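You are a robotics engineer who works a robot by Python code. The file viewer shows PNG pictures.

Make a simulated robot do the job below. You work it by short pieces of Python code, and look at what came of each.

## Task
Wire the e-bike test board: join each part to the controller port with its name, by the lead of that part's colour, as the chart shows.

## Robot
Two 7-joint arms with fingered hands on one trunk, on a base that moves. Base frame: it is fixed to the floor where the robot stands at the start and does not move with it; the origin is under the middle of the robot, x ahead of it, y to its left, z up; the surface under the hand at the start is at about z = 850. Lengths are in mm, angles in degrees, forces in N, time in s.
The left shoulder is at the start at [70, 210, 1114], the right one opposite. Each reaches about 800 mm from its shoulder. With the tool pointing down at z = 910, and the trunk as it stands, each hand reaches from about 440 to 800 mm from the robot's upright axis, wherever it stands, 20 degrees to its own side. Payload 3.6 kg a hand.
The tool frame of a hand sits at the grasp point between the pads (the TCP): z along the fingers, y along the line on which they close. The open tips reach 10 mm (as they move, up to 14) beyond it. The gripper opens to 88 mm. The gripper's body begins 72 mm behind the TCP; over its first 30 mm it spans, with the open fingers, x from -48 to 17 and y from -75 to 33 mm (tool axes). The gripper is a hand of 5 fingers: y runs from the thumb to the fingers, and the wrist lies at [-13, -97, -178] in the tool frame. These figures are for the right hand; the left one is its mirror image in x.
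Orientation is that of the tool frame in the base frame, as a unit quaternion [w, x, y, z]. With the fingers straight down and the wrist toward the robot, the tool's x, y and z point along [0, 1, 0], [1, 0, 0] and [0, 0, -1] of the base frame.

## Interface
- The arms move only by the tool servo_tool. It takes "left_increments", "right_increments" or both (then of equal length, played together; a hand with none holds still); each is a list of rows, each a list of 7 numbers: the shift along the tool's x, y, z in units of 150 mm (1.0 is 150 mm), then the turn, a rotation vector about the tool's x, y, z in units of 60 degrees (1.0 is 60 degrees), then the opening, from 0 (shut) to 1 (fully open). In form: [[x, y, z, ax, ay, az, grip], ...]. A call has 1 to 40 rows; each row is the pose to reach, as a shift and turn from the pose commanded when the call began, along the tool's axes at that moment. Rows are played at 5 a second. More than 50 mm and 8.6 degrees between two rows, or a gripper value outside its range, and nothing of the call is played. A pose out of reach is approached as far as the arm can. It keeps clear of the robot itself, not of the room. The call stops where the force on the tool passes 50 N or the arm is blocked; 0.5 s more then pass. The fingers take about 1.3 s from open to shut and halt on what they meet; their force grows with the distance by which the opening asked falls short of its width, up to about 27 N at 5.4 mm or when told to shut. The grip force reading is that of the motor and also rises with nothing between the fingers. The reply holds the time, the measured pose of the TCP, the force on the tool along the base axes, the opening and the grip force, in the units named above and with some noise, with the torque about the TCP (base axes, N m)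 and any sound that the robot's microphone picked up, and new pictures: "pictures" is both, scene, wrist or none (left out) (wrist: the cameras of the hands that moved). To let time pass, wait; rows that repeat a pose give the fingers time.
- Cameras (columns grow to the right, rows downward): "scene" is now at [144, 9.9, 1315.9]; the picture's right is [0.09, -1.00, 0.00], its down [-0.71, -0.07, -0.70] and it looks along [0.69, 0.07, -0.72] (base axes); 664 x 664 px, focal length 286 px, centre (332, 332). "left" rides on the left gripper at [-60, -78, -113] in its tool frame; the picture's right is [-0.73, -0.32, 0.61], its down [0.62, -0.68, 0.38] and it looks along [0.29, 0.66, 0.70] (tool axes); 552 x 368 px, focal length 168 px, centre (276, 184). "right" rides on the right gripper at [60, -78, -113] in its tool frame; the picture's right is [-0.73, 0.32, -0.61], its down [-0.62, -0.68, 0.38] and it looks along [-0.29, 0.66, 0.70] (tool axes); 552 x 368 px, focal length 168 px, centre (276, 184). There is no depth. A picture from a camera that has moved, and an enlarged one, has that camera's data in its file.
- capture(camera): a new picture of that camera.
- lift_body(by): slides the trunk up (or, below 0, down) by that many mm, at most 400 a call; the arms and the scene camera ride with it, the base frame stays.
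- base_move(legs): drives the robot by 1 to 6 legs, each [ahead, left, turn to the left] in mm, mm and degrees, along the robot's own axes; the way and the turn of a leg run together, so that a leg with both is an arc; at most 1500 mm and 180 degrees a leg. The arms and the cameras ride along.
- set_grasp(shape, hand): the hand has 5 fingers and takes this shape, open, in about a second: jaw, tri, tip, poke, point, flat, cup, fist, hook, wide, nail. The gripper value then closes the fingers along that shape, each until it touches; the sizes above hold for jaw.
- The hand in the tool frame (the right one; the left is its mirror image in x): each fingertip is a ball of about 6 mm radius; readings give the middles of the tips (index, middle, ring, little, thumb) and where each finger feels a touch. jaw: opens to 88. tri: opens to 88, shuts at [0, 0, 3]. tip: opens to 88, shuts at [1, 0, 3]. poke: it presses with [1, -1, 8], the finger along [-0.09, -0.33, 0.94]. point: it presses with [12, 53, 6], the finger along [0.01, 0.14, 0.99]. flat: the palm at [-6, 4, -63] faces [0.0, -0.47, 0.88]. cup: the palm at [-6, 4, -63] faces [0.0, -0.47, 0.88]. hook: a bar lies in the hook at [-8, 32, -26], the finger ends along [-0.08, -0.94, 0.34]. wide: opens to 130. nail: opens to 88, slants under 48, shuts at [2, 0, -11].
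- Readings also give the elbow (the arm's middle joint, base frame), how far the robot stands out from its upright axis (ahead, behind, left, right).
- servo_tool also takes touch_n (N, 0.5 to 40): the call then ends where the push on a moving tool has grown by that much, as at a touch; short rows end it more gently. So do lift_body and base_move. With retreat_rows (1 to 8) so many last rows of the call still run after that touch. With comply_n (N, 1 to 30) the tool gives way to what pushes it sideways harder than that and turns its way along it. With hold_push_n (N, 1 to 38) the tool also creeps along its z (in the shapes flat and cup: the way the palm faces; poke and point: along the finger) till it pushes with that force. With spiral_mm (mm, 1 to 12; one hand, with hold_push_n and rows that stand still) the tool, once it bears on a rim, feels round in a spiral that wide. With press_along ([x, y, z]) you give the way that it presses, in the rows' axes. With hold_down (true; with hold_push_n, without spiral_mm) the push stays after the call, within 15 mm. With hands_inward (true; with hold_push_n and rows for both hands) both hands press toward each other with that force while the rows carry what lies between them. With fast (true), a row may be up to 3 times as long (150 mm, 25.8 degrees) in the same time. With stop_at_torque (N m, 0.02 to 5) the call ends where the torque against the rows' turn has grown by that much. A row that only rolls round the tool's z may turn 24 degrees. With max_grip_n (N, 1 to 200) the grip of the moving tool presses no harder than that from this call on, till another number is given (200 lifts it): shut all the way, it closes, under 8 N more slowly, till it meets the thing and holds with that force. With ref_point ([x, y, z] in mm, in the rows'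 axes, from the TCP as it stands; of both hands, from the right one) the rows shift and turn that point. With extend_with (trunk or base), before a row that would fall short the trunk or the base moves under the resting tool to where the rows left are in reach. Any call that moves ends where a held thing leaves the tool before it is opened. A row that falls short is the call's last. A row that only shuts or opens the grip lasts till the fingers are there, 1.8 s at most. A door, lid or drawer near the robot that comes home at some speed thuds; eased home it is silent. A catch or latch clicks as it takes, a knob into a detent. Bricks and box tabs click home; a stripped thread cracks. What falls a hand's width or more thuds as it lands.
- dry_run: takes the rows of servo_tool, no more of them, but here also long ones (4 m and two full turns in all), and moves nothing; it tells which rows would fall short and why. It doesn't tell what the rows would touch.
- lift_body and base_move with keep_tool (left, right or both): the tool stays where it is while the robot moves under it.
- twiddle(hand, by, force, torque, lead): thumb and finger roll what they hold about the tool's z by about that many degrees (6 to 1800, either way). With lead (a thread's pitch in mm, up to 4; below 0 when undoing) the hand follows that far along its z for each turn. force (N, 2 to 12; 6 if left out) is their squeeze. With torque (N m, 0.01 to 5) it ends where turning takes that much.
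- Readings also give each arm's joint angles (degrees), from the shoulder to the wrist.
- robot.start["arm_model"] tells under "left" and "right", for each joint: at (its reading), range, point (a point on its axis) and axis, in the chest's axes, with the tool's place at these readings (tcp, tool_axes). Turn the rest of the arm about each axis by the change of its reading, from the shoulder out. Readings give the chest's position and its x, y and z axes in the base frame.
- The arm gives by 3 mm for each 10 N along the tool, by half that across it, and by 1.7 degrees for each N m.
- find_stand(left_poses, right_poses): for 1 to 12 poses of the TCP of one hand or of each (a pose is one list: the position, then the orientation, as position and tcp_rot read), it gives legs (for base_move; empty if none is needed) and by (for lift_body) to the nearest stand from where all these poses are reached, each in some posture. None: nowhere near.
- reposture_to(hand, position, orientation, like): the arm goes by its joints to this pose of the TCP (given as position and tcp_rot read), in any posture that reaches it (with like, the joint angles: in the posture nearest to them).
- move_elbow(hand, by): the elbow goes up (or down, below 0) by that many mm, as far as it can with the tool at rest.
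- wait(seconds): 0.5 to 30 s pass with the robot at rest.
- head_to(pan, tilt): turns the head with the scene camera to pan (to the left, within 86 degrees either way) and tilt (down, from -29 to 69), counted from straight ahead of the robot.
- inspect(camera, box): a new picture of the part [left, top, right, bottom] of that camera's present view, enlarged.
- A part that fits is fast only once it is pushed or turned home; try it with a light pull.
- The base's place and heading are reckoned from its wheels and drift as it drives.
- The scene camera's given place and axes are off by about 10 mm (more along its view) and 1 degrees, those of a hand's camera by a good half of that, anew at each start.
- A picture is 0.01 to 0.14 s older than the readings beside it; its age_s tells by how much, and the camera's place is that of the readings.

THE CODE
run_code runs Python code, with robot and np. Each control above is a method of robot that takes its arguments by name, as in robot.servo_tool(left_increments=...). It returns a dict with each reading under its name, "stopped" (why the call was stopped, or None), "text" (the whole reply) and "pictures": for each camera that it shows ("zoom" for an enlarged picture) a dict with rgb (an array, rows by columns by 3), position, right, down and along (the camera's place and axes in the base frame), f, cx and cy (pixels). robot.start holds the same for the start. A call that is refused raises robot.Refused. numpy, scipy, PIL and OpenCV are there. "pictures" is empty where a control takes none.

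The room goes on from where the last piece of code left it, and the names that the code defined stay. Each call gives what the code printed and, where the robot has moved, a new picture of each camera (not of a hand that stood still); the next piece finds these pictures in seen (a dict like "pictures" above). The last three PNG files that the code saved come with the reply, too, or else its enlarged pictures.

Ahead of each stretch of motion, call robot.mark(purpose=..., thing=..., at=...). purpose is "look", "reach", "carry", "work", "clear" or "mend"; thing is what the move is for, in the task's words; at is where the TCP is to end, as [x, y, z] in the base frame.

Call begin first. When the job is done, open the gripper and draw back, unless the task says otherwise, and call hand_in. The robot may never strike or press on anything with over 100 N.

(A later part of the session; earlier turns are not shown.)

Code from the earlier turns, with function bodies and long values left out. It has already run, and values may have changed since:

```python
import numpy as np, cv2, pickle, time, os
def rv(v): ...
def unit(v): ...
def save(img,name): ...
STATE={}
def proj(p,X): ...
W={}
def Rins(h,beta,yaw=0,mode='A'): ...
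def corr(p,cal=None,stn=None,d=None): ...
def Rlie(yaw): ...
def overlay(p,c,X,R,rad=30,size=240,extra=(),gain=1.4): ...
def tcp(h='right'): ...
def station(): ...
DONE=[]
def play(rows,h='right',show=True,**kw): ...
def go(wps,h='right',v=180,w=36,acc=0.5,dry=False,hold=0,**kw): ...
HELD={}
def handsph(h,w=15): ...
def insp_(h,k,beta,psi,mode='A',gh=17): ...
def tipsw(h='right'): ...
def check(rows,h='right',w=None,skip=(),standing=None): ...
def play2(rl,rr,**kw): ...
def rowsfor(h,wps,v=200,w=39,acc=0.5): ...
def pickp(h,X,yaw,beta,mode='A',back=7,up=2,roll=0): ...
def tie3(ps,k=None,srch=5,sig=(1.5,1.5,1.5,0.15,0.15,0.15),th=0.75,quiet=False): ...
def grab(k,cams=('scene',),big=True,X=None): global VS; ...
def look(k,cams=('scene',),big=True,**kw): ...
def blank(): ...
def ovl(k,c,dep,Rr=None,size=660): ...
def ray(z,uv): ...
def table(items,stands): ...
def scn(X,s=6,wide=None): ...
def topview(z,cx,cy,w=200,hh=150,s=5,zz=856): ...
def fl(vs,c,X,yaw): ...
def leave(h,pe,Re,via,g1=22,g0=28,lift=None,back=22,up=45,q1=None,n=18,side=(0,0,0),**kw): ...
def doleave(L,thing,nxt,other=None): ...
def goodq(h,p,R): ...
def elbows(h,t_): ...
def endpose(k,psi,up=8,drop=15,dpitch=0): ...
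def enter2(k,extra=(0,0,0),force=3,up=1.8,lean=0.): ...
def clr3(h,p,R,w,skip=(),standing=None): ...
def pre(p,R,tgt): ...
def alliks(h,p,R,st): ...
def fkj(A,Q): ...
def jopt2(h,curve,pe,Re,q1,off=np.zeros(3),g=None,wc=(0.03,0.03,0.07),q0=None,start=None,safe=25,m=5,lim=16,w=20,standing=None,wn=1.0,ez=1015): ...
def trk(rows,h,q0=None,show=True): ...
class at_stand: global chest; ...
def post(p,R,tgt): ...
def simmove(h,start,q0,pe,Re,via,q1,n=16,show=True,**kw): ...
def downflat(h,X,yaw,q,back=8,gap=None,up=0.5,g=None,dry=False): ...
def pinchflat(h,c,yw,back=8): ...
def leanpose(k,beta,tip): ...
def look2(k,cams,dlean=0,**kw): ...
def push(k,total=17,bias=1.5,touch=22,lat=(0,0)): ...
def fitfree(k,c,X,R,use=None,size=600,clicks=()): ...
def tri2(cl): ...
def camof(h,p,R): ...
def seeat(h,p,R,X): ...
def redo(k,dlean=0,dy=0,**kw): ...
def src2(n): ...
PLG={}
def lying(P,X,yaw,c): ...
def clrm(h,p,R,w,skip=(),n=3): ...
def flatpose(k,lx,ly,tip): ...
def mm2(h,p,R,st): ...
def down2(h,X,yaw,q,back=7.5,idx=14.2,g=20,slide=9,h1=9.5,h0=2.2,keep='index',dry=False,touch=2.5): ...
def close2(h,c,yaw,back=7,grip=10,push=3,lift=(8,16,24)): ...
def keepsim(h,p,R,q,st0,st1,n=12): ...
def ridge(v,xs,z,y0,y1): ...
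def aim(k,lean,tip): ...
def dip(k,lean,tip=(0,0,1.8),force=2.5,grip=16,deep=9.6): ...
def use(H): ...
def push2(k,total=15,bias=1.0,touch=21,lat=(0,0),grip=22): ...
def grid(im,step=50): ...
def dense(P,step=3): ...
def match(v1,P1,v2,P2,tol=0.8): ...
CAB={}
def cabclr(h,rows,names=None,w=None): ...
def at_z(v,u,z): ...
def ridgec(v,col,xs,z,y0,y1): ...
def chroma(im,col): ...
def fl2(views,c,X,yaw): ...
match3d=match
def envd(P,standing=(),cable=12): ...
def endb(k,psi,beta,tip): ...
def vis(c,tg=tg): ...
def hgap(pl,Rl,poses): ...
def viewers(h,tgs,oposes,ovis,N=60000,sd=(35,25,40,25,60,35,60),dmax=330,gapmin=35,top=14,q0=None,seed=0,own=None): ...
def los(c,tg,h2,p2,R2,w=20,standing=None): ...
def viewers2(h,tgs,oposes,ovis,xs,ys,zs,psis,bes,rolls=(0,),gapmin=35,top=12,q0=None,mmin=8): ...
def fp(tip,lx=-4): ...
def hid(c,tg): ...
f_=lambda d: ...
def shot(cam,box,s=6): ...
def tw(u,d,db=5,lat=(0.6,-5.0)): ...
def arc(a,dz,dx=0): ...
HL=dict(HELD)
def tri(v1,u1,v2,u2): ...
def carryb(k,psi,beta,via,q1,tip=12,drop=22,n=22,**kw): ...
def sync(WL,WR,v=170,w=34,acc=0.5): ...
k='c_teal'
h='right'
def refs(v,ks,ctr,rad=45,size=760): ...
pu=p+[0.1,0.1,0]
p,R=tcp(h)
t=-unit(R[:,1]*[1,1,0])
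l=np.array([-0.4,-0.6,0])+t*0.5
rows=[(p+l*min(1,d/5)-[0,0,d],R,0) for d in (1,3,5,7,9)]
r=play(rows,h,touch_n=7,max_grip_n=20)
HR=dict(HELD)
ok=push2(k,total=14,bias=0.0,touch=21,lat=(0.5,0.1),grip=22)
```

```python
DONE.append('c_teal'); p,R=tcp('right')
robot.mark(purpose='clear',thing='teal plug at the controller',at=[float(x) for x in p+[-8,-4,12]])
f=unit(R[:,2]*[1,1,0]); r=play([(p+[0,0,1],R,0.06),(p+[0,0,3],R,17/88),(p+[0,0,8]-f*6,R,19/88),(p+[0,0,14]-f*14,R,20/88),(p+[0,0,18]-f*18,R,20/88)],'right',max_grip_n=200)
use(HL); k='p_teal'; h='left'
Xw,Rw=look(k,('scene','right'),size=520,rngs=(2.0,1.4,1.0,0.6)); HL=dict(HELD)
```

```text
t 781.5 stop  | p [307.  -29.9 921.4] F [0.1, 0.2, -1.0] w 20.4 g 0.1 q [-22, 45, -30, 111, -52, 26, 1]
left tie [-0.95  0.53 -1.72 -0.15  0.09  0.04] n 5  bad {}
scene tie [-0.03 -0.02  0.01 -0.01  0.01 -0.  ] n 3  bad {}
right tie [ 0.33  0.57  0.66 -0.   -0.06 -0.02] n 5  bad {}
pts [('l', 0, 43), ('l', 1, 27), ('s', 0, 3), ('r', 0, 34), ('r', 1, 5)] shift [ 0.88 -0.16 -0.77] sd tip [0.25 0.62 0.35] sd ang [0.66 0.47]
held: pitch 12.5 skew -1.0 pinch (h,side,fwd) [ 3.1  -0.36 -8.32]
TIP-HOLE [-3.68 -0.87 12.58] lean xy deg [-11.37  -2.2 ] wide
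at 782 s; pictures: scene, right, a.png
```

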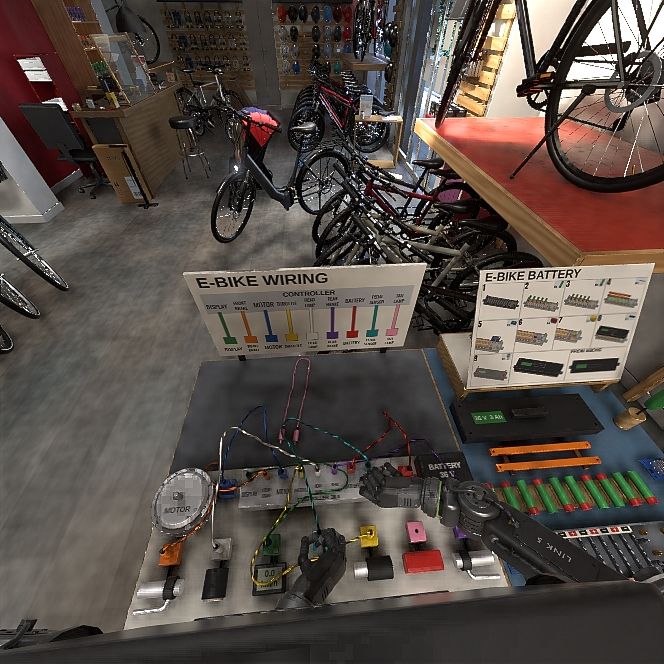

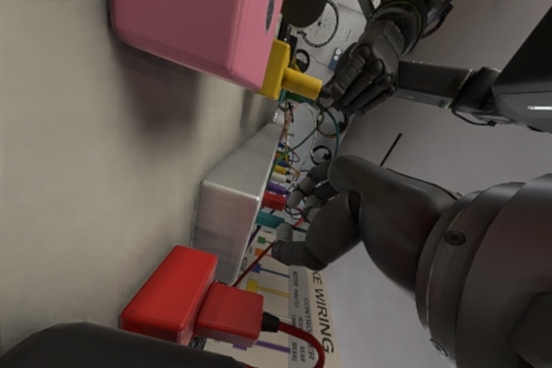

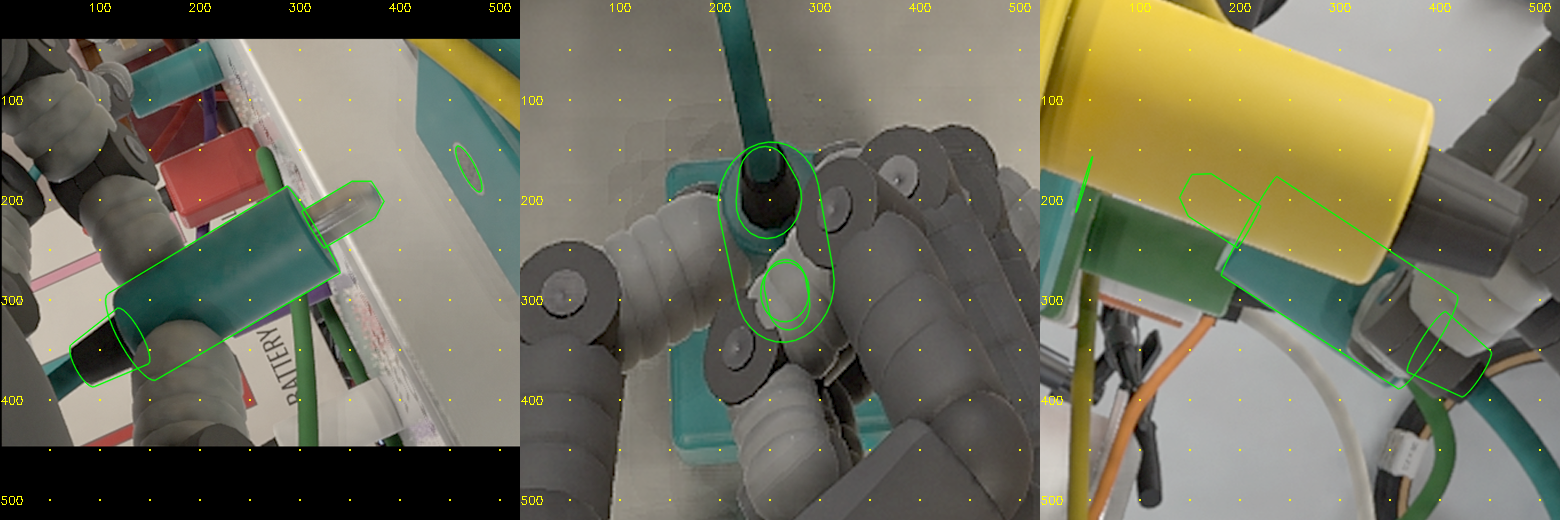

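```python
use(HL); a,b=aim(k,(-8,-1.4),(0.2,0,3.0)); print(np.degrees(np.arcsin(-b[2,2])),clr3('left',a-[3.5,0,15],b,6,skip=(k,)))
pv=np.array([312,-32,978.]); Rv=Rins('right',36,33); print(seeat('right',pv,Rv,W[k]),los(camof('right',pv,Rv)[0],W[k]+[0,0,3],'left',a,b,6))
pr,Rr=tcp('right'); rr=rowsfor('right',[(pr+[-3,-3,30],Rr,20,120),(pv,Rv,21)],v=120,acc=0.4); t2=trk(rr,'right'); check(rr,'right'); cabclr('right',rr,['red','purple'])
rl=rowsfor('left',[(a,b,0)],v=25,w=10,acc=0.3); t_=trk(rl,'left')
robot.mark(purpose='carry',thing='teal plug to the PEDAL SENSOR socket',at=[float(x) for x in a])
r=play2(rl,rr,max_grip_n=20)
Xw,Rw=look2(k,('scene','right'),size=520,rngs=(2.0,1.4,1.0,0.6)); HL=dict(HELD)
```

```text
20.55771354949139 [(13.5, 'board', 69), (16.6, 'b_teal', 13), (22.4, 'throttle', 9)]
(array([ 248., -166.,  996.]), array([251.,  95.])) (np.float64(15.928705166238117), 15.879741961911867)
rows 6 err 0.0 margins [32, 28, 24, 20, 18, 18] end [16, 68, -65, 126, -82, 16, 52] min elbow z 1126 max step 16
rows 6 clear [(14.9, 'c_teal', 13, 0)] | dry: every row is in reach 
cables [(0.9, 'purple', 'row', 0, 'sph', 68, [224.0, -201.0, 943.0]), (28.1, 'red', 'row', 0, 'sph', 20, [307.0, -114.0, 928.0])]
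rows 3 err 0.0 margins [17, 17, 18] end [2, 34, -95, 114, -78, -63, 18] min elbow z 1074 max step 2
t 783.7 stop  | p [212.4  80.5 919.3] F [-0.2, -0.7, -1.3] w 6.6 g 9.4 q [4, 34, -98, 114, -78, -65, 18]
   > left_touch: [[-3.0, 4.1, -9.3], -, -, -, [-2.7, -7.5, -11.4]]
t 783.7 stop  | p [312.6 -31.8 978.3] F [-0.8, 0.3, -0.1] w 20.8 g 0.0 q [14, 68, -63, 126, -82, 16, 51]
left tie [ 0.8  -0.18 -0.71 -0.12  0.12 -0.07] n 3  bad {}
scene tie [-0.04 -0.01 -0.03  0.    0.02 -0.  ] n 3  bad {}
right tie [-0.04  0.13 -0.08 -0.06 -0.14 -0.04] n 13 hole bad {}
pts [('l', 0, 47), ('l', 1, 26), ('s', 0, 4), ('r', 0, 54), ('r', 1, 20)] shift [ 2.34 -0.45 -0.99] sd tip [0.18 0.51 0.22] sd ang [0.66 0.42]
held: pitch 11.6 skew 2.5 pinch (h,side,fwd) [ 3.67 -0.42 -7.57]
TIP-HOLE [ 0.22 -2.25  3.34] lean xy deg [-8.54 -4.73] wide
at 784 s; pictures: scene, right, left, a.png
```

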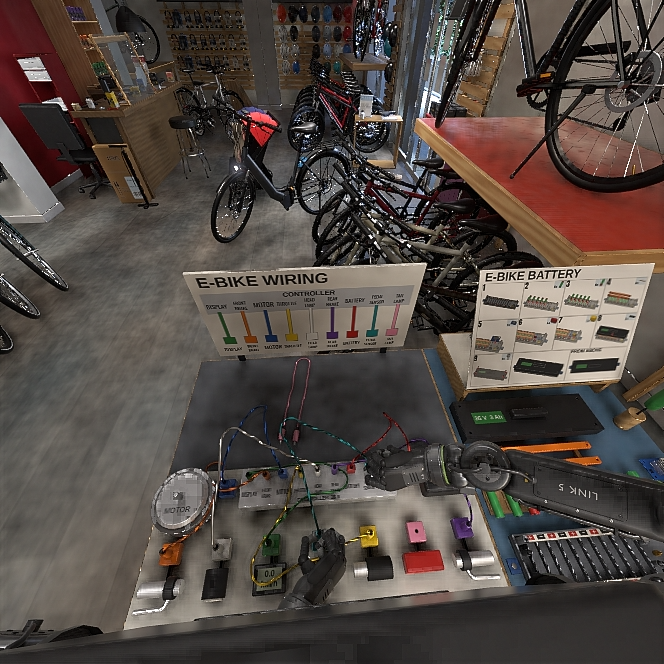

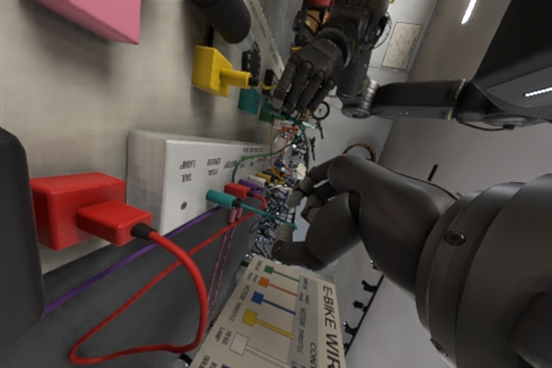

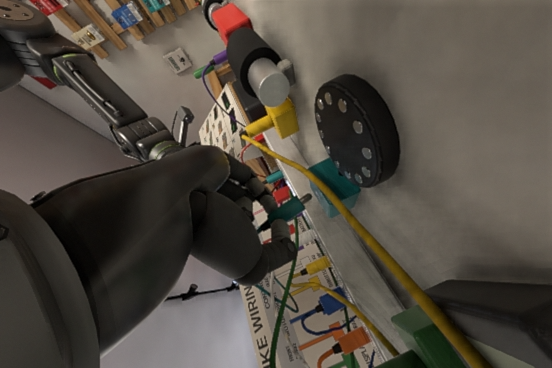

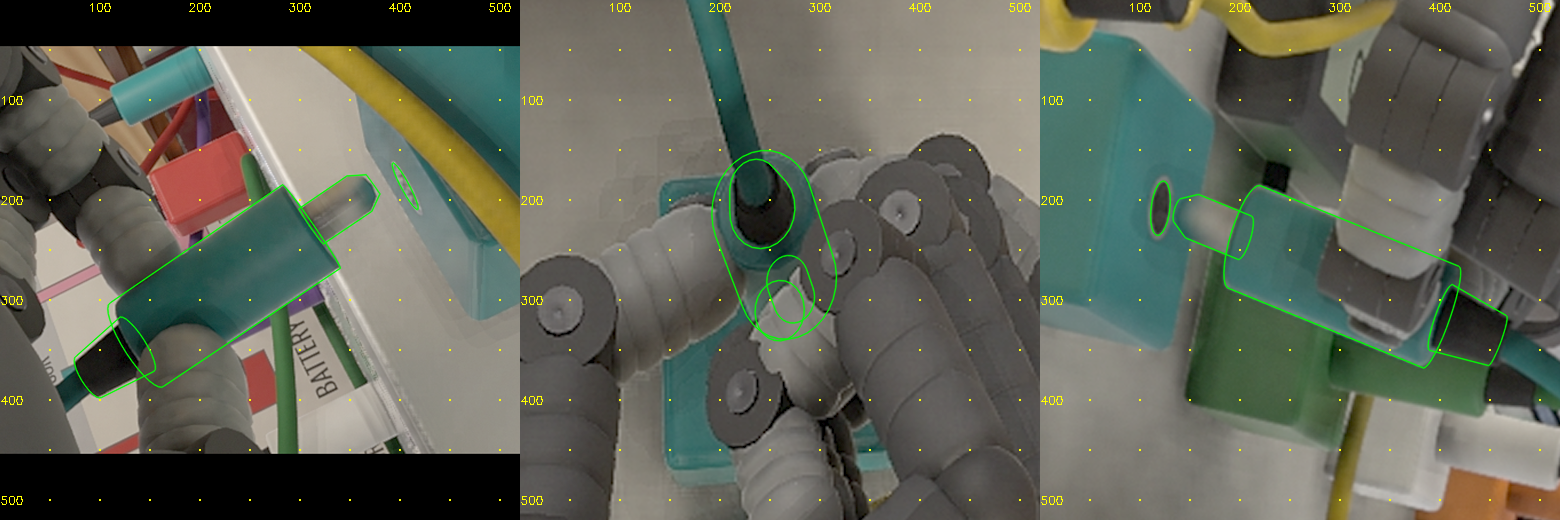

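```python
a,b=aim(k,(-5,-1.5),(0.2,0.1,2.2)); print(np.degrees(np.arcsin(-b[2,2])),clr3('left',a-[2.5,0,15],b,6,skip=(k,)),camof('left',a-[2.5,0,15],b)[0])
h='left'; r=go([(a,b,0)],h,v=30,w=12,acc=0.2,hold=1,max_grip_n=20)
Xw,Rw=look2(k,('scene','right'),size=520,rngs=(2.0,1.4,1.0,0.6)); HL=dict(HELD)
```

```text
16.620096725308724 [(7.9, 'board', 69), (15.0, 'b_teal', 1), (17.3, 'table', 69)] [ 71.2  138.29 881.46]
t 785.0 stop  | p [209.7  80.4 919.9] F [0.6, 0.1, -0.4] w 6.6 g 9.3 q [4, 33, -99, 112, -80, -67, 15]
   > left_touch: [[-2.9, 3.9, -10.3], -, -, -, [-3.2, -7.5, -11.6]]
left tie [ 0.37  1.23 -1.22 -0.06  0.16  0.13] n 2  bad {}
scene tie [-0.02 -0.01 -0.04 -0.    0.01  0.  ] n 2  bad {}
right tie [ 0.05  0.17 -0.08 -0.07 -0.13 -0.03] n 13 hole bad {}
pts [('l', 0, 47), ('l', 1, 26), ('s', 0, 8), ('r', 0, 55), ('r', 1, 18)] shift [ 2.11 -0.15 -1.09] sd tip [0.19 0.45 0.25] sd ang [0.66 0.45]
held: pitch 11.7 skew 3.4 pinch (h,side,fwd) [ 3.38 -0.38 -7.52]
TIP-HOLE [ 0.52 -0.75  2.18] lean xy deg [-4.77 -2.52] wide
at 785 s; pictures: scene, left, a.png
```

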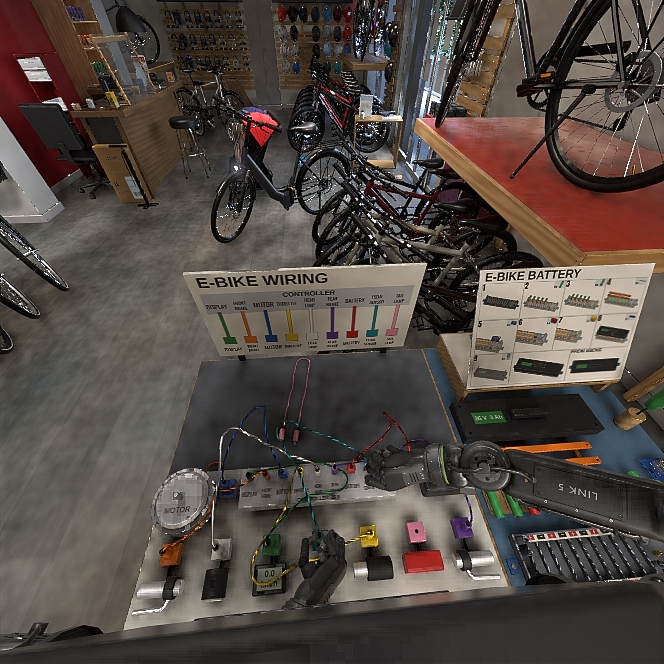

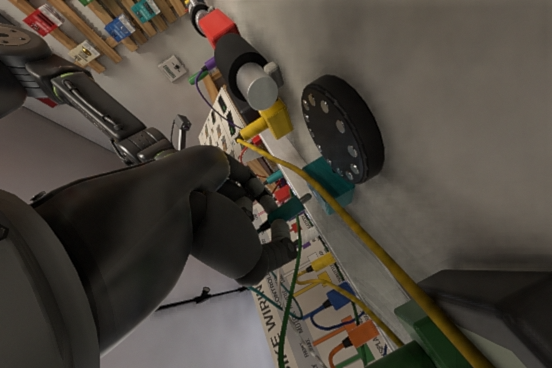

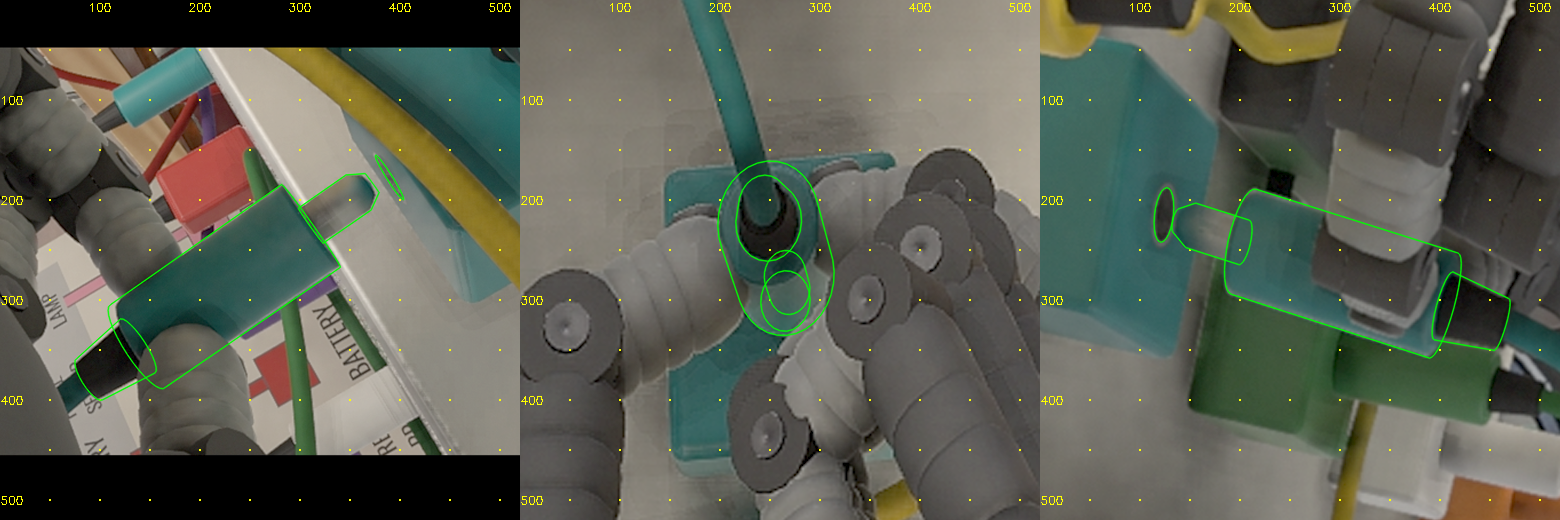

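```python
p,R=tcp(h); pu=p+[-0.35,0.7,0]
robot.mark(purpose='work',thing='teal plug into the PEDAL SENSOR socket',at=[float(x) for x in pu-[0,0,12]])
rows=[(pu,R,0)]*2+[(pu-[0.08*d,0.03*d,d],R,0) for d in np.linspace(0,9.6,6)[1:]]
r=play(rows,h,touch_n=3.5,max_grip_n=16); print('went',p-tcp(h)[0],r[h+'_fingertips'][0],r[h+'_fingertips'][4])
Xw,Rw=look2(k,('scene','right'),size=520,rngs=(2.0,1.4,1.0,0.6)); HL=dict(HELD)
```

```text
t 787.1 stop stopped in row 7 (left hand): the force on the tool changed by as much as w | p [209.6  81.4 911.8] F [-0.3, -1.5, 2.1] w 6.1 g 10.7 q [4, 33, -98, 110, -81, -67, 17]
   > left_touch: [[-3.4, 4.5, -10.4], -, -, -, [-2.2, -8.3, -10.5]]
went [ 0.09 -1.    8.1 ] [-2.8, 7.8, -9.7] [-2.4, -11.5, -12.2]
left tie [ 0.44  0.55 -1.16 -0.03  0.16  0.06] n 1  bad {}
scene tie [-0.02 -0.01 -0.03 -0.    0.01 -0.  ] n 2  bad {}
right tie [ 0.01  0.17 -0.03 -0.07 -0.14 -0.03] n 13 hole bad {}
pts [('l', 0, 46), ('l', 1, 16), ('s', 0, 8), ('r', 0, 46), ('r', 1, 14)] shift [ 1.43 -0.32 -1.25] sd tip [0.2  0.44 0.26] sd ang [0.64 0.43]
held: pitch 11.8 skew 0.6 pinch (h,side,fwd) [ 3.48 -0.56 -7.72]
TIP-HOLE [ 0.    0.26 -3.14] lean xy deg [-5.32  0.25] wide
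at 787 s; pictures: scene, left, a.png
```

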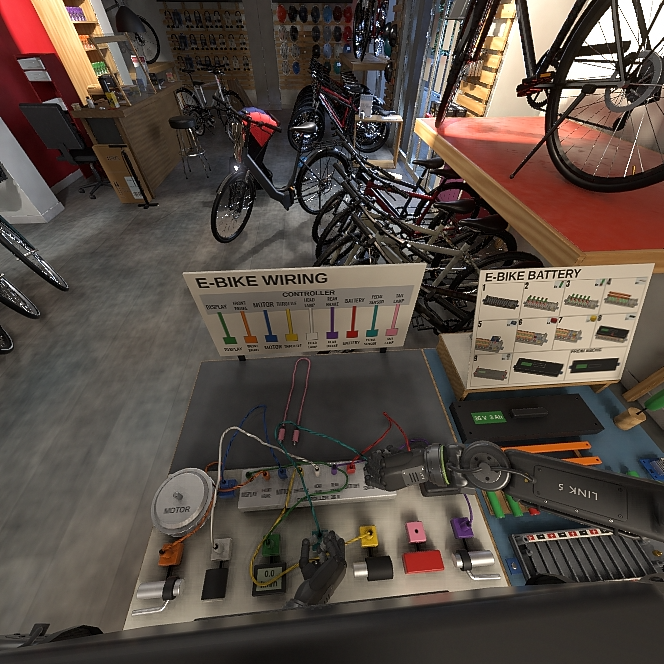

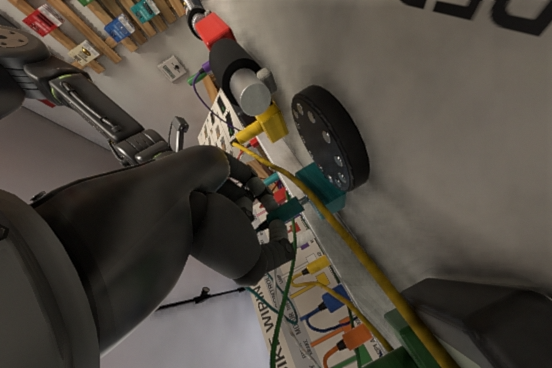

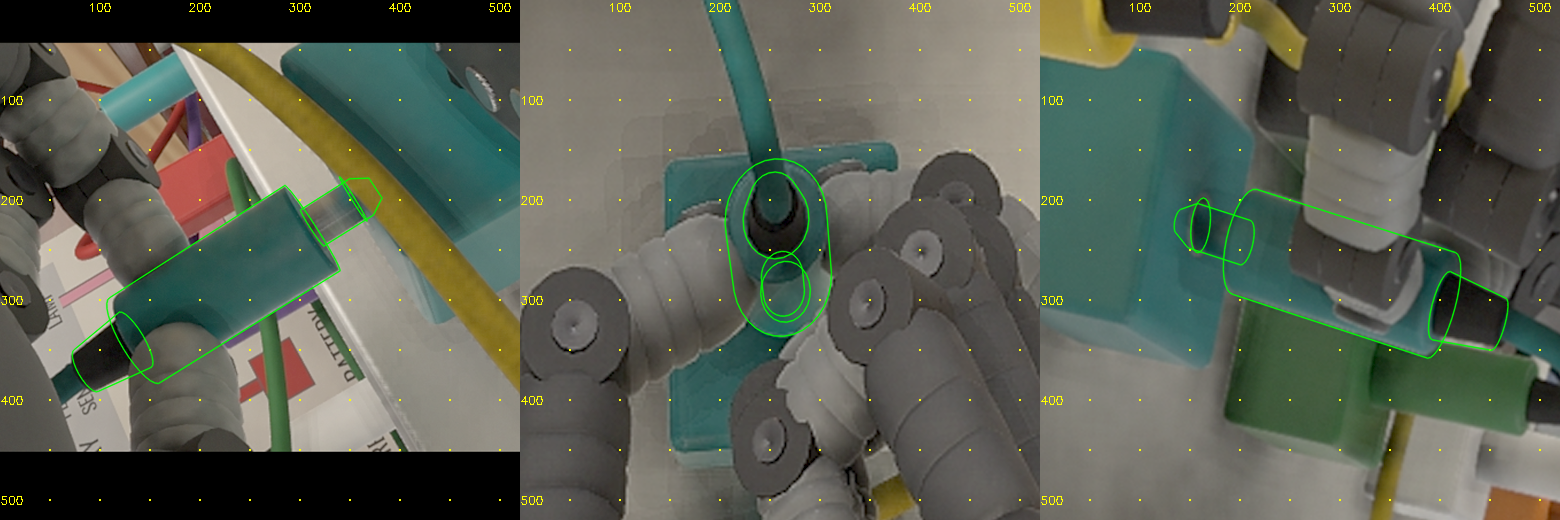

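```python
p,R=tcp(h); c0=tipsw(h).mean(0); ax=unit(R[:,1]*[1,1,0])*-1
def tw(u,d,db=2.5,lat=(-2.6,0.3)):
    Q=rv(ax*np.radians(db*u)); return (c0+Q@(p-c0)+np.r_[np.array(lat)*u,-d],Q@R,0)
print(np.degrees(np.arcsin(-R[2,2])),np.degrees(np.arcsin(-tw(1,0)[1][2,2])),clr3(h,*tw(1,11)[:2],6,skip=(k,)))
rows=[tw(0.4,0.8),tw(0.8,1.6),tw(1,2.8),tw(1,4.6),tw(1,6.4)]
r=play(rows,h,touch_n=6,max_grip_n=19); print('went',p-tcp(h)[0],r[h+'_fingertips'][0],r[h+'_fingertips'][4])
Xw,Rw=look2(k,('scene','right'),dlean=-6,size=520,rngs=(2.0,1.4,1.0,0.6)); HL=dict(HELD)
```

```text
16.818807585780245 19.3187050475558 [(10.7, 'board', 69), (11.9, 'b_teal', 1), (18.3, 'throttle', 9)]
t 788.8 stop stopped in row 5 (left hand): the force on the tool changed by as much as w | p [207.   81.  910.9] F [0.4, -1.3, -0.8] w 5.4 g 19.0 q [3, 33, -98, 112, -79, -66, 16]
   > left_touch: [[-2.2, 5.1, -8.9], -, -, -, [-1.7, -6.8, -9.8]]
went [2.6  0.39 0.9 ] [-2.8, 7.8, -9.7] [-2.4, -11.5, -12.2]
left tie [ 0.19  0.62 -1.04 -0.04  0.12  0.07] n 2  bad {}
scene tie [-0.03 -0.01 -0.04 -0.    0.02 -0.01] n 2  bad {}
right tie [ 0.    0.1  -0.09 -0.08 -0.14 -0.02] n 13 hole bad {}
pts [('l', 0, 49), ('l', 1, 12), ('s', 0, 14), ('r', 0, 49), ('r', 1, 7)] shift [ 3.31 -0.48 -0.25] sd tip [0.21 0.52 0.27] sd ang [0.8  0.45]
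held: pitch 17.6 skew 1.6 pinch (h,side,fwd) [ 3.23 -0.13 -7.93]
TIP-HOLE [ 0.04  0.64 -4.74] lean xy deg [-1.69 -0.31] wide
at 789 s; pictures: scene, a.png
```

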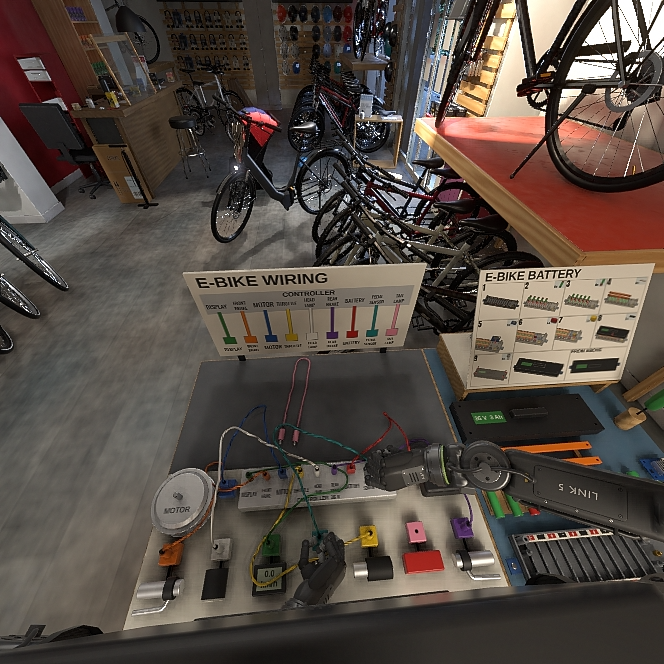

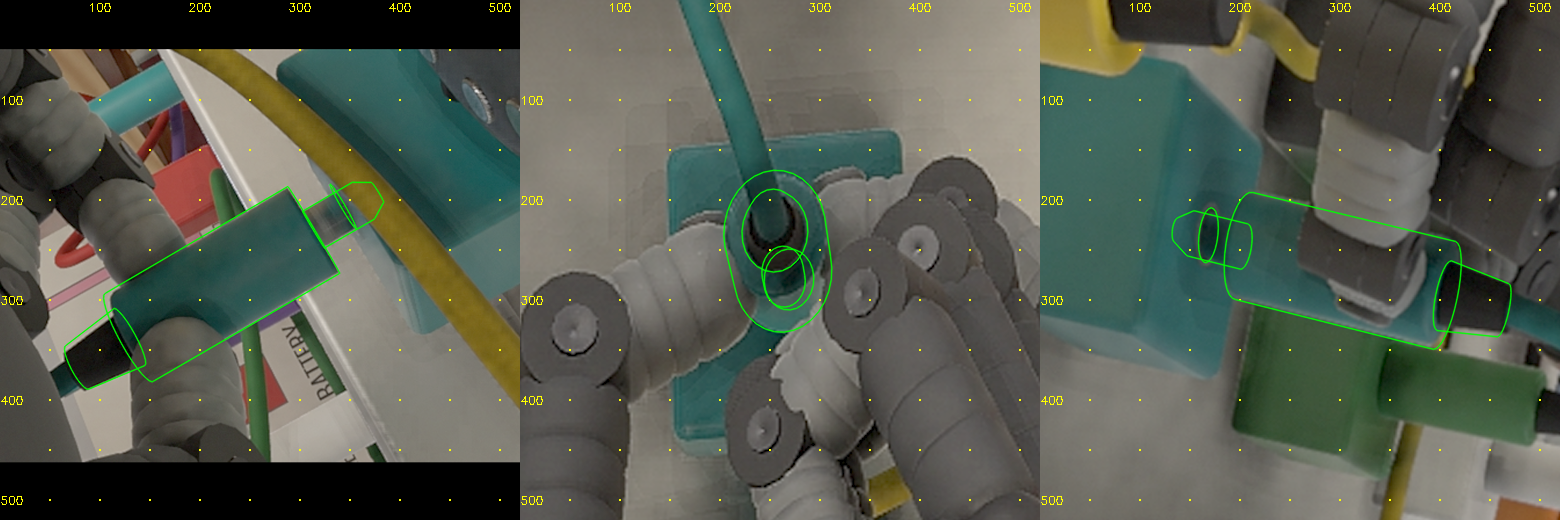

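```python
ok=push2(k,total=14,bias=0.6,touch=21,lat=(-0.7,0),grip=22); print(ok,STATE['left_moment'])
grab(k,('scene','right')); ovl(k,'teal',9.6,size=520)
```

```text
t 790.6 stop  | p [207.1  81.7 902.6] F [0.9, -2.8, 18.5] w 5.4 g 21.8 q [3, 33, -98, 109, -80, -65, 19]
   > left_touch: [[-2.1, 4.6, -8.8], -, -, -, [0.2, -7.3, -9.7]]
   > heard: snap
went 8.3 [-2.8, 7.8, -9.7] [0.4, -10.9, -12.0]
True [-0.13, 0.14, 0.03]
left tie [ 0.38  0.83 -0.73 -0.03  0.1   0.09] n 1  bad {}
scene tie [-0.02 -0.01 -0.06 -0.    0.01 -0.01] n 2  bad {}
right tie [ 0.09 -0.07  1.21 -0.02 -0.11  0.04] n 12  bad {}
at 791 s; pictures: scene, left, a.png
```

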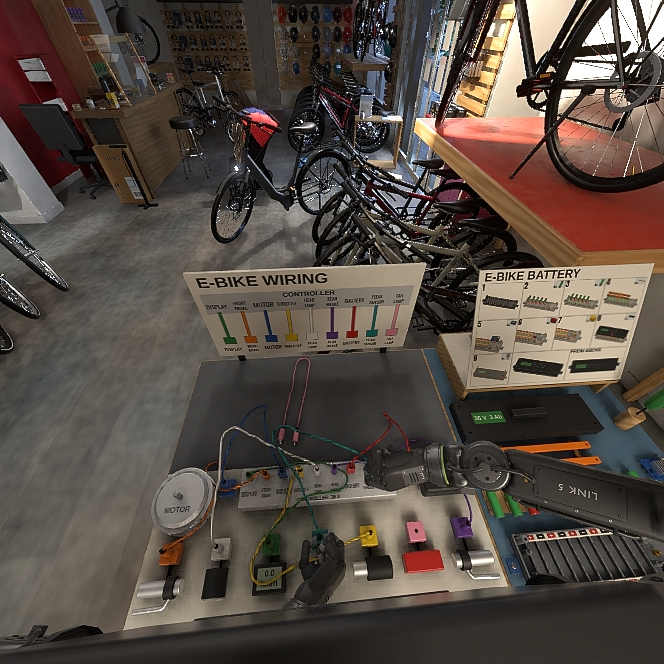

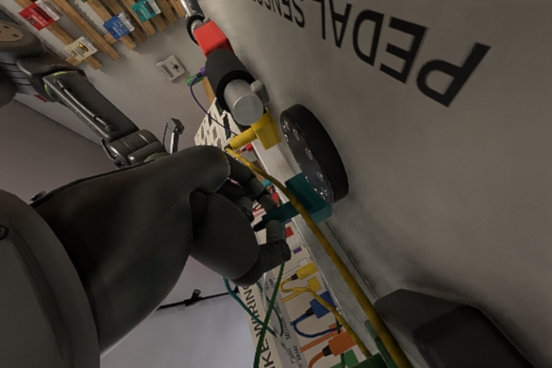

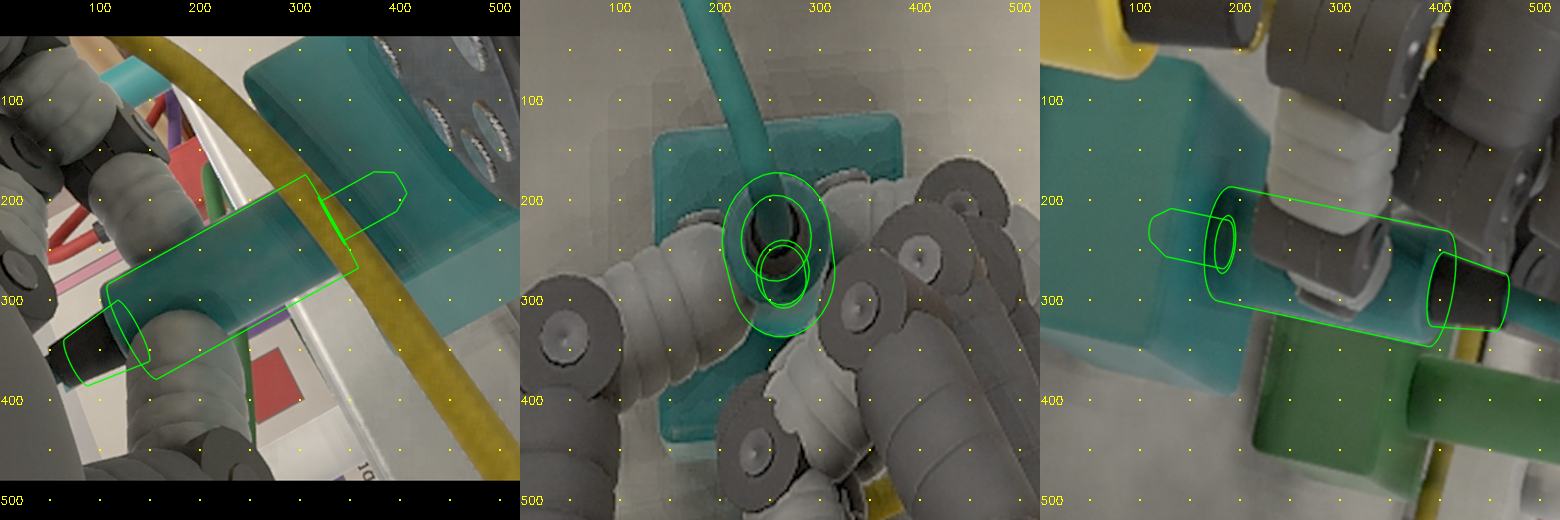

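```python
DONE.append('p_teal')
ZS=scn(np.array([350,70,920.]),s=3.6)
zr=shot('right',[190,70,360,290],4.5); zr['good']=tie3([zr],None,sig=(1.5,1.5,1.5,.15,.15,.15)); ZR=corr(zr)
zl=shot('left',[190,240,340,368],5); ZL=corr(zl)
save(grid(ZS['rgb']),'a'); save(grid(ZR['rgb']),'b'); save(grid(ZL['rgb']),'c')
```

```text
scene tie [-0.04 -0.01  0.01 -0.01  0.02 -0.01] n 6  bad {}
right tie [ 0.16  0.23  0.91  0.04 -0.09  0.02] n 5  bad {}
at 791 s; pictures: a.png, b.png, c.png
```

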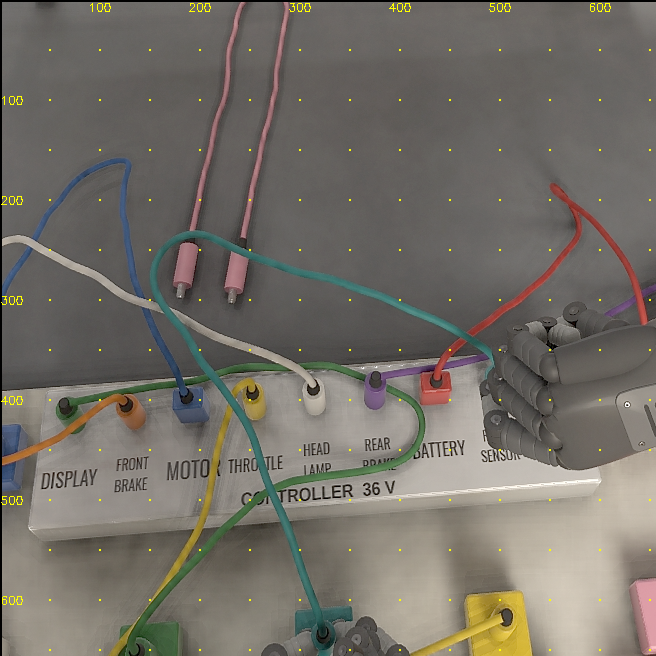

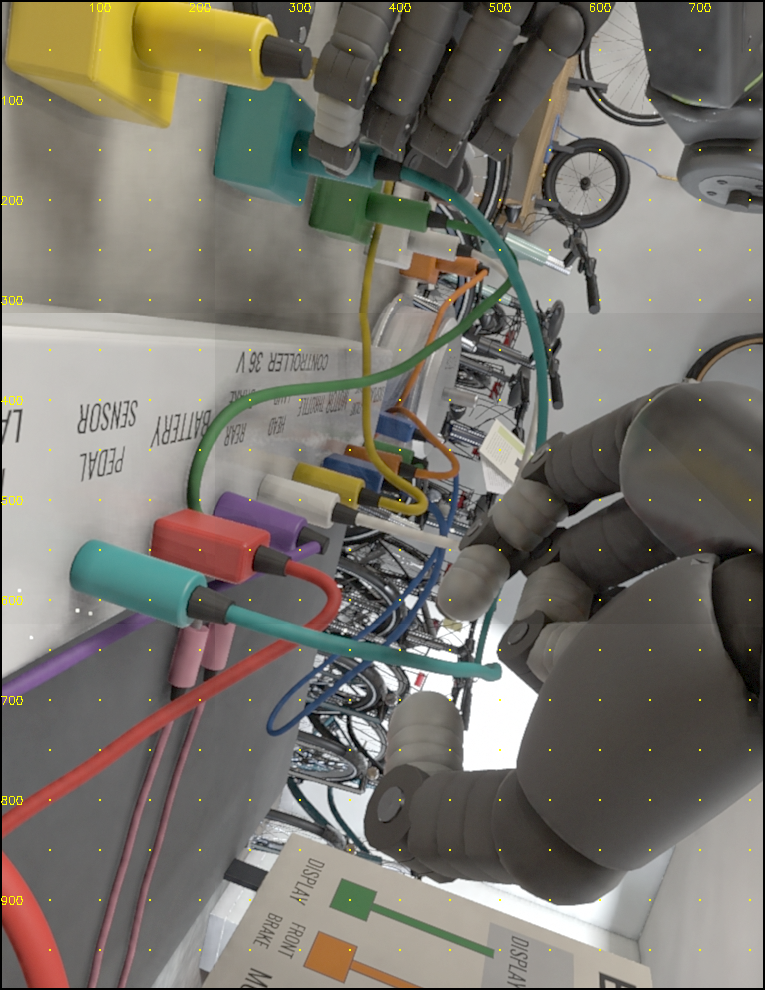

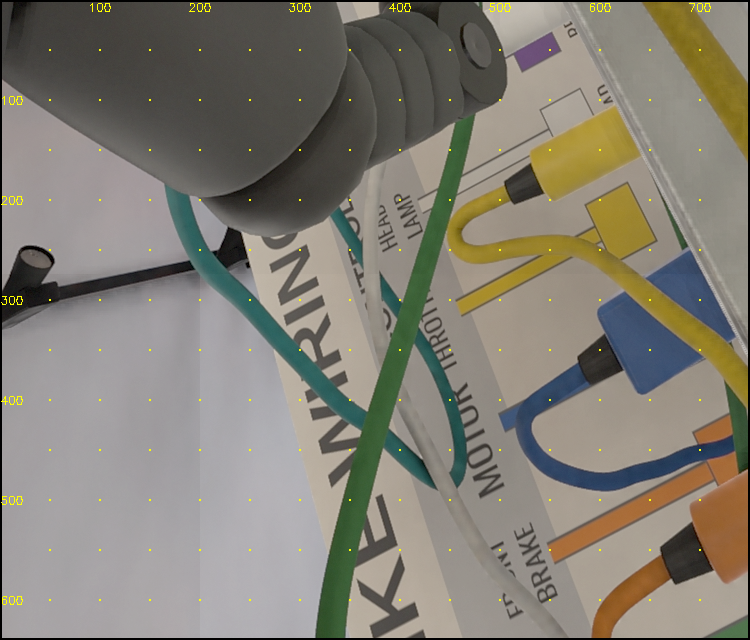

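```python
Pt=[(488,358),(450,333),(400,307),(350,286),(300,273),(250,255),(200,235),(170,243),(155,272),(172,312),(205,360),(240,410),(262,465),(285,520),(305,575),(320,620)]
Rt1=[(230,610),(300,638),(380,658),(450,667),(495,672),(485,650),(495,600),(520,520),(542,440),(543,380),(532,310),(505,250),(465,205),(410,175)]
Lt=[(335,210),(385,280),(430,355),(455,420),(458,470),(440,485),(395,447),(340,400),(280,337),(215,275),(185,235),(175,185)]
for u,m,m2 in zip(Pt,match3d(ZS,np.array(Pt,float),ZR,np.array(Rt1,float),2),match3d(ZS,np.array(Pt,float),ZL,np.array(Lt,float),2)): print(u,m,m2)
z=scn(np.array([420,150,856.]),s=6)
for kk in (('pink',0),('pink',1)):
    PLG[kk]=fl([z],'pink',*PLG[kk]); print(kk,PLG[kk])
for u in [(130,162),(122,220),(135,280),(150,330)]: print(at_z(ZS,np.array(u,float),900).round(0))
im=grid(ZS['rgb'])
for n in ('blue','white','red'):
    for x in CAB[n]: u=proj(ZS,x); cv2.circle(im,tuple(int(a) for a in u),2,(255,0,0),-1)
save(np.hstack([overlay(z,kk[0],PLG[kk][0],Rlie(PLG[kk][1]),size=im.shape[0],rad=40) for kk in (('pink',0),('pink',1))]+[im]),'a')
```

```text
(488, 358) [[318, -21, 945], [304, -15, 989]] []
(450, 333) [[327, 1, 963], [318, 4, 990]] []
(400, 307) [[335, 30, 987], [333, 30, 993]] []
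(350, 286) [[346, 57, 995]] []
(300, 273) [[360, 85, 983], [356, 85, 994]] [[339, 84, 1035]]
(250, 255) [[373, 114, 984], [368, 113, 995]] [[369, 113, 993], [354, 110, 1027]]
(200, 235) [[383, 142, 993], [381, 142, 996]] [[384, 142, 991], [371, 139, 1018]]
(170, 243) [[406, 168, 936], [381, 160, 990]] [[380, 160, 991], [374, 157, 1005]]
(155, 272) [[417, 188, 869], [365, 168, 989]] [[363, 167, 994]]
(172, 312) [[342, 157, 988]] [[345, 158, 980], [341, 156, 991]]
(205, 360) [[314, 138, 989]] [[321, 140, 970], [313, 137, 992]]
(240, 410) [[288, 119, 988]] [[295, 121, 965], [287, 118, 991]]
(262, 465) [[262, 108, 985]] [[268, 109, 960], [261, 108, 986]]
(285, 520) [[238, 97, 976]] [[238, 97, 979]]
(305, 575) [[217, 88, 962]] []
(320, 620) [[201, 82, 935]] []
scene no features
('pink', 0) (array([425.7 , 169.47, 855.86]), np.float64(-7.772812865683597))
('pink', 1) (array([419.33, 133.39, 855.89]), np.float64(-9.727907463553686))
[485. 206. 900.]
[441. 208. 900.]
[399. 196. 900.]
[366. 184. 900.]
at 791 s; pictures: a.png
```

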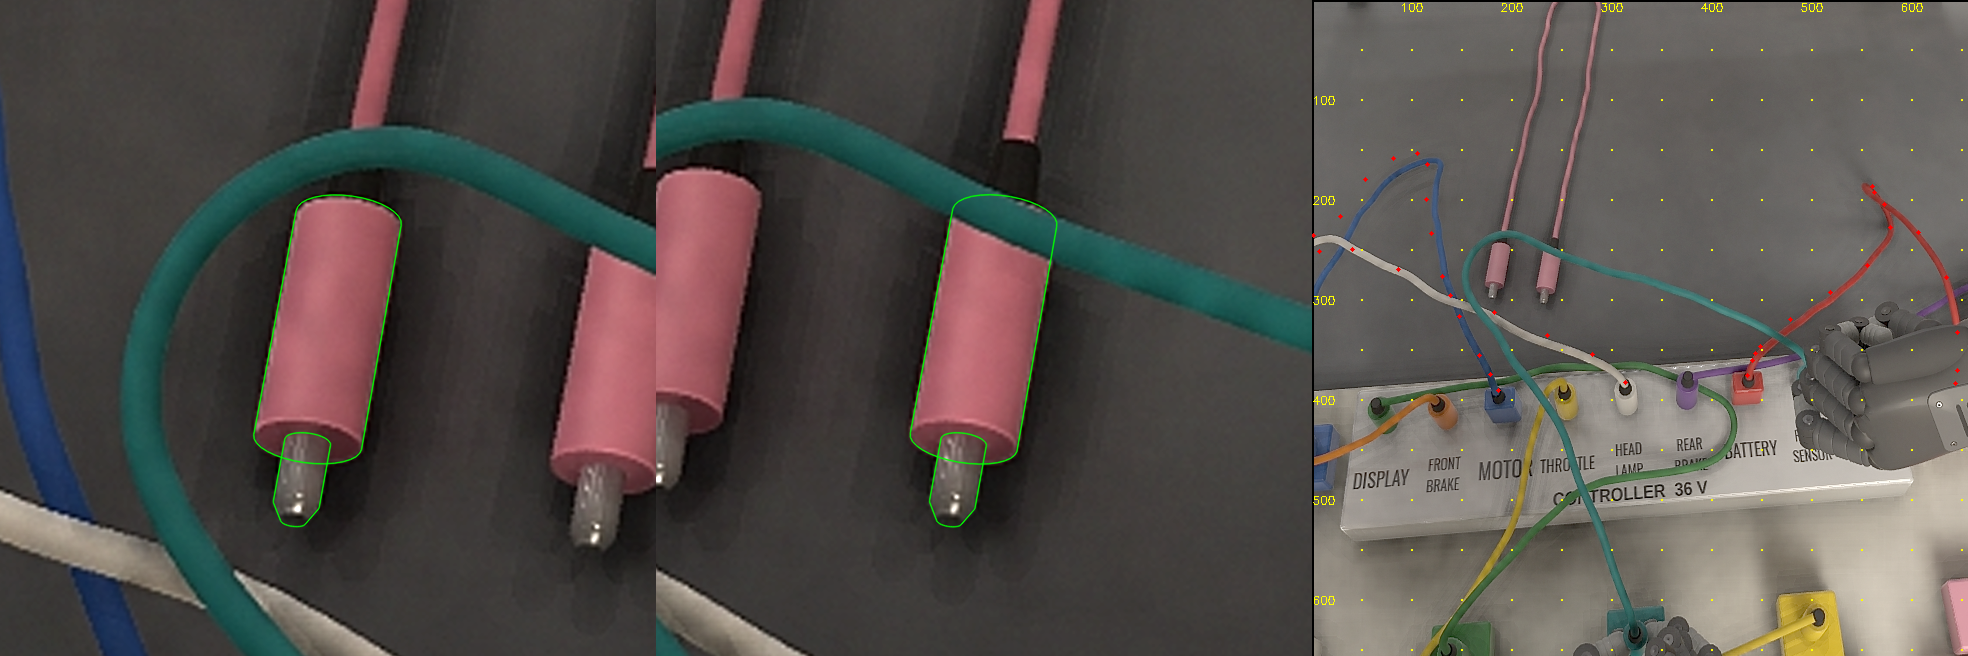

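```python
CAB['teal']=np.array([[315,-27,932],[318,-21,945],[327,1,963],[335,30,987],[346,57,995],[356,85,994],[369,113,993],[383,142,993],[380,160,991],[364,168,991],[342,157,989],[314,138,990],[288,119,989],[262,108,985],[238,97,977],[217,88,962],[201,82,935],[198,82,920.]])
CAB['blue'][5:12]+=np.array([[0,-2,0],[0,-4,0],[0,-5,0],[0,-6,0],[0,-7,0],[0,-7,0],[0,-5,0]])
P_=lambda hh,X,yw,be,up=2:[pickp(hh,X,yw,be,back=8,up=up)]
it=[('R p1 27','right',P_('right',*PLG[('pink',1)],27)),('R out','right',P_('right',[435,45,856],3,27,40)),('L 169','left',P_('left',[425,169,856],-8,23)),('L 150','left',P_('left',[423,150,856],-12,23)),('L 135','left',P_('left',[420,135,856],-20,23)),('L 150 26','left',P_('left',[423,150,856],-12,26)),('Rcp','right',[insp_('right','c_pink',27,25,gh=14)]),('Lpp','left',[insp_('left','p_pink',22,25,gh=14)])]
table(it,[tuple(np.round(station(),0).tolist()),(-13,73,0,1310),(-13,73,0,1280),(-13,73,-4,1310)])
use(HR)
for psi in (18,22,26,30):
    for be in (24,28,32):
        a,b=endb('c_pink',psi,be,(0,0,-11)); S=handsph('right',6); D=envd(a+S[:,:3]@b.T,DONE,cable=0)
        print('R',psi,be,sorted((round(float((d-S[:,3]).min())),n,int((d-S[:,3]).argmin())) for n,d in D.items() if n not in ('c_pink','ctrl'))[:3],camof('right',a,b)[0].round(0),end=' '); cabclr('right',[(a,b,0)],['red','purple'],w=6)
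blank()
```

```text
R p1 27    R out    L 169    L 150    L 135 L 150 26      Rcp      Lpp
(-17.0, 71.0, 0.0, 1344.0)       23       18       16       14        7        7       34       12
      (-13, 73, 0, 1310)       30       20       20       17       13       15       27       12
      (-13, 73, 0, 1280)       33       21       21       19       15       17       21        9
     (-13, 73, -4, 1310)       23       17       23       22       16       17       28       13
R 18 24 [(-1, 'b_purple', 69), (1, 'p_red', 20), (6, 'c_teal', 4)] [ 225. -171.  892.] cables [(-13.5, 'purple', 'row', 0, 'sph', 68, [224.0, -201.0, 943.0]), (4.4, 'red', 'row', 0, 'sph', 20, [306.0, -115.0, 921.0])]
R 18 28 [(3, 'p_red', 19), (5, 'c_teal', 4), (7, 'b_purple', 69)] [ 226. -171.  901.] cables [(-6.4, 'purple', 'row', 0, 'sph', 68, [228.0, -201.0, 944.0]), (4.3, 'red', 'row', 0, 'sph', 20, [306.0, -115.0, 921.0])]
R 18 32 [(3, 'c_teal', 4), (4, 'p_red', 19), (12, 'p_purple', 69)] [ 227. -170.  909.] cables [(1.3, 'purple', 'row', 0, 'sph', 68, [228.0, -201.0, 944.0]), (3.8, 'red', 'row', 0, 'sph', 21, [307.0, -114.0, 925.0])]
R 22 24 [(1, 'p_red', 20), (3, 'b_purple', 69), (8, 'c_teal', 4)] [ 233. -177.  892.] cables [(-14.6, 'purple', 'row', 0, 'sph', 68, [228.0, -201.0, 944.0]), (2.3, 'red', 'row', 0, 'sph', 20, [306.0, -115.0, 921.0])]
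R 22 28 [(2, 'p_red', 19), (6, 'c_teal', 4), (9, 'b_purple', 69)] [ 234. -176.  901.] cables [(-7.0, 'purple', 'row', 0, 'sph', 68, [228.0, -201.0, 944.0]), (1.7, 'red', 'row', 0, 'sph', 21, [307.0, -114.0, 925.0])]
R 22 32 [(4, 'c_teal', 4), (4, 'p_red', 19), (15, 'p_purple', 69)] [ 235. -176.  909.] cables [(1.0, 'purple', 'row', 0, 'sph', 68, [235.0, -199.0, 945.0]), (1.2, 'red', 'row', 0, 'sph', 21, [307.0, -114.0, 928.0])]
R 26 24 [(0, 'p_red', 20), (8, 'batt', 69), (10, 'b_purple', 69)] [ 241. -182.  892.] cables [(-13.1, 'purple', 'row', 0, 'sph', 68, [228.0, -201.0, 944.0]), (-0.4, 'red', 'row', 0, 'sph', 21, [306.0, -115.0, 921.0])]
R 26 28 [(2, 'p_red', 19), (7, 'batt', 69), (8, 'c_teal', 4)] [ 242. -182.  901.] cables [(-5.8, 'purple', 'row', 0, 'sph', 68, [235.0, -199.0, 945.0]), (-1.0, 'red', 'row', 0, 'sph', 21, [307.0, -114.0, 925.0])]
R 26 32 [(4, 'p_red', 19), (6, 'c_teal', 4), (9, 'batt', 69)] [ 243. -181.  909.] cables [(-1.0, 'red', 'row', 0, 'sph', 21, [307.0, -114.0, 928.0]), (1.5, 'purple', 'row', 0, 'sph', 68, [247.0, -197.0, 947.0])]
R 30 24 [(-1, 'batt', 69), (0, 'p_red', 20), (12, 'c_teal', 4)] [ 250. -187.  892.] cables [(-14.7, 'purple', 'row', 0, 'sph', 67, [259.0, -195.0, 947.0]), (-3.1, 'red', 'row', 0, 'sph', 21, [307.0, -114.0, 925.0])]
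R 30 28 [(-2, 'batt', 69), (2, 'p_red', 20), (9, 'c_teal', 4)] [ 250. -187.  901.] cables [(-7.2, 'purple', 'row', 0, 'sph', 67, [259.0, -195.0, 947.0]), (-3.1, 'red', 'row', 0, 'sph', 21, [307.0, -114.0, 925.0])]
R 30 32 [(1, 'batt', 69), (4, 'p_red', 20), (7, 'c_teal', 4)] [ 252. -186.  909.] cables [(-2.4, 'red', 'row', 0, 'sph', 21, [307.0, -114.0, 928.0]), (0.4, 'purple', 'row', 0, 'sph', 67, [266.0, -193.0, 945.0])]
at 791 s; pictures: a.png
```

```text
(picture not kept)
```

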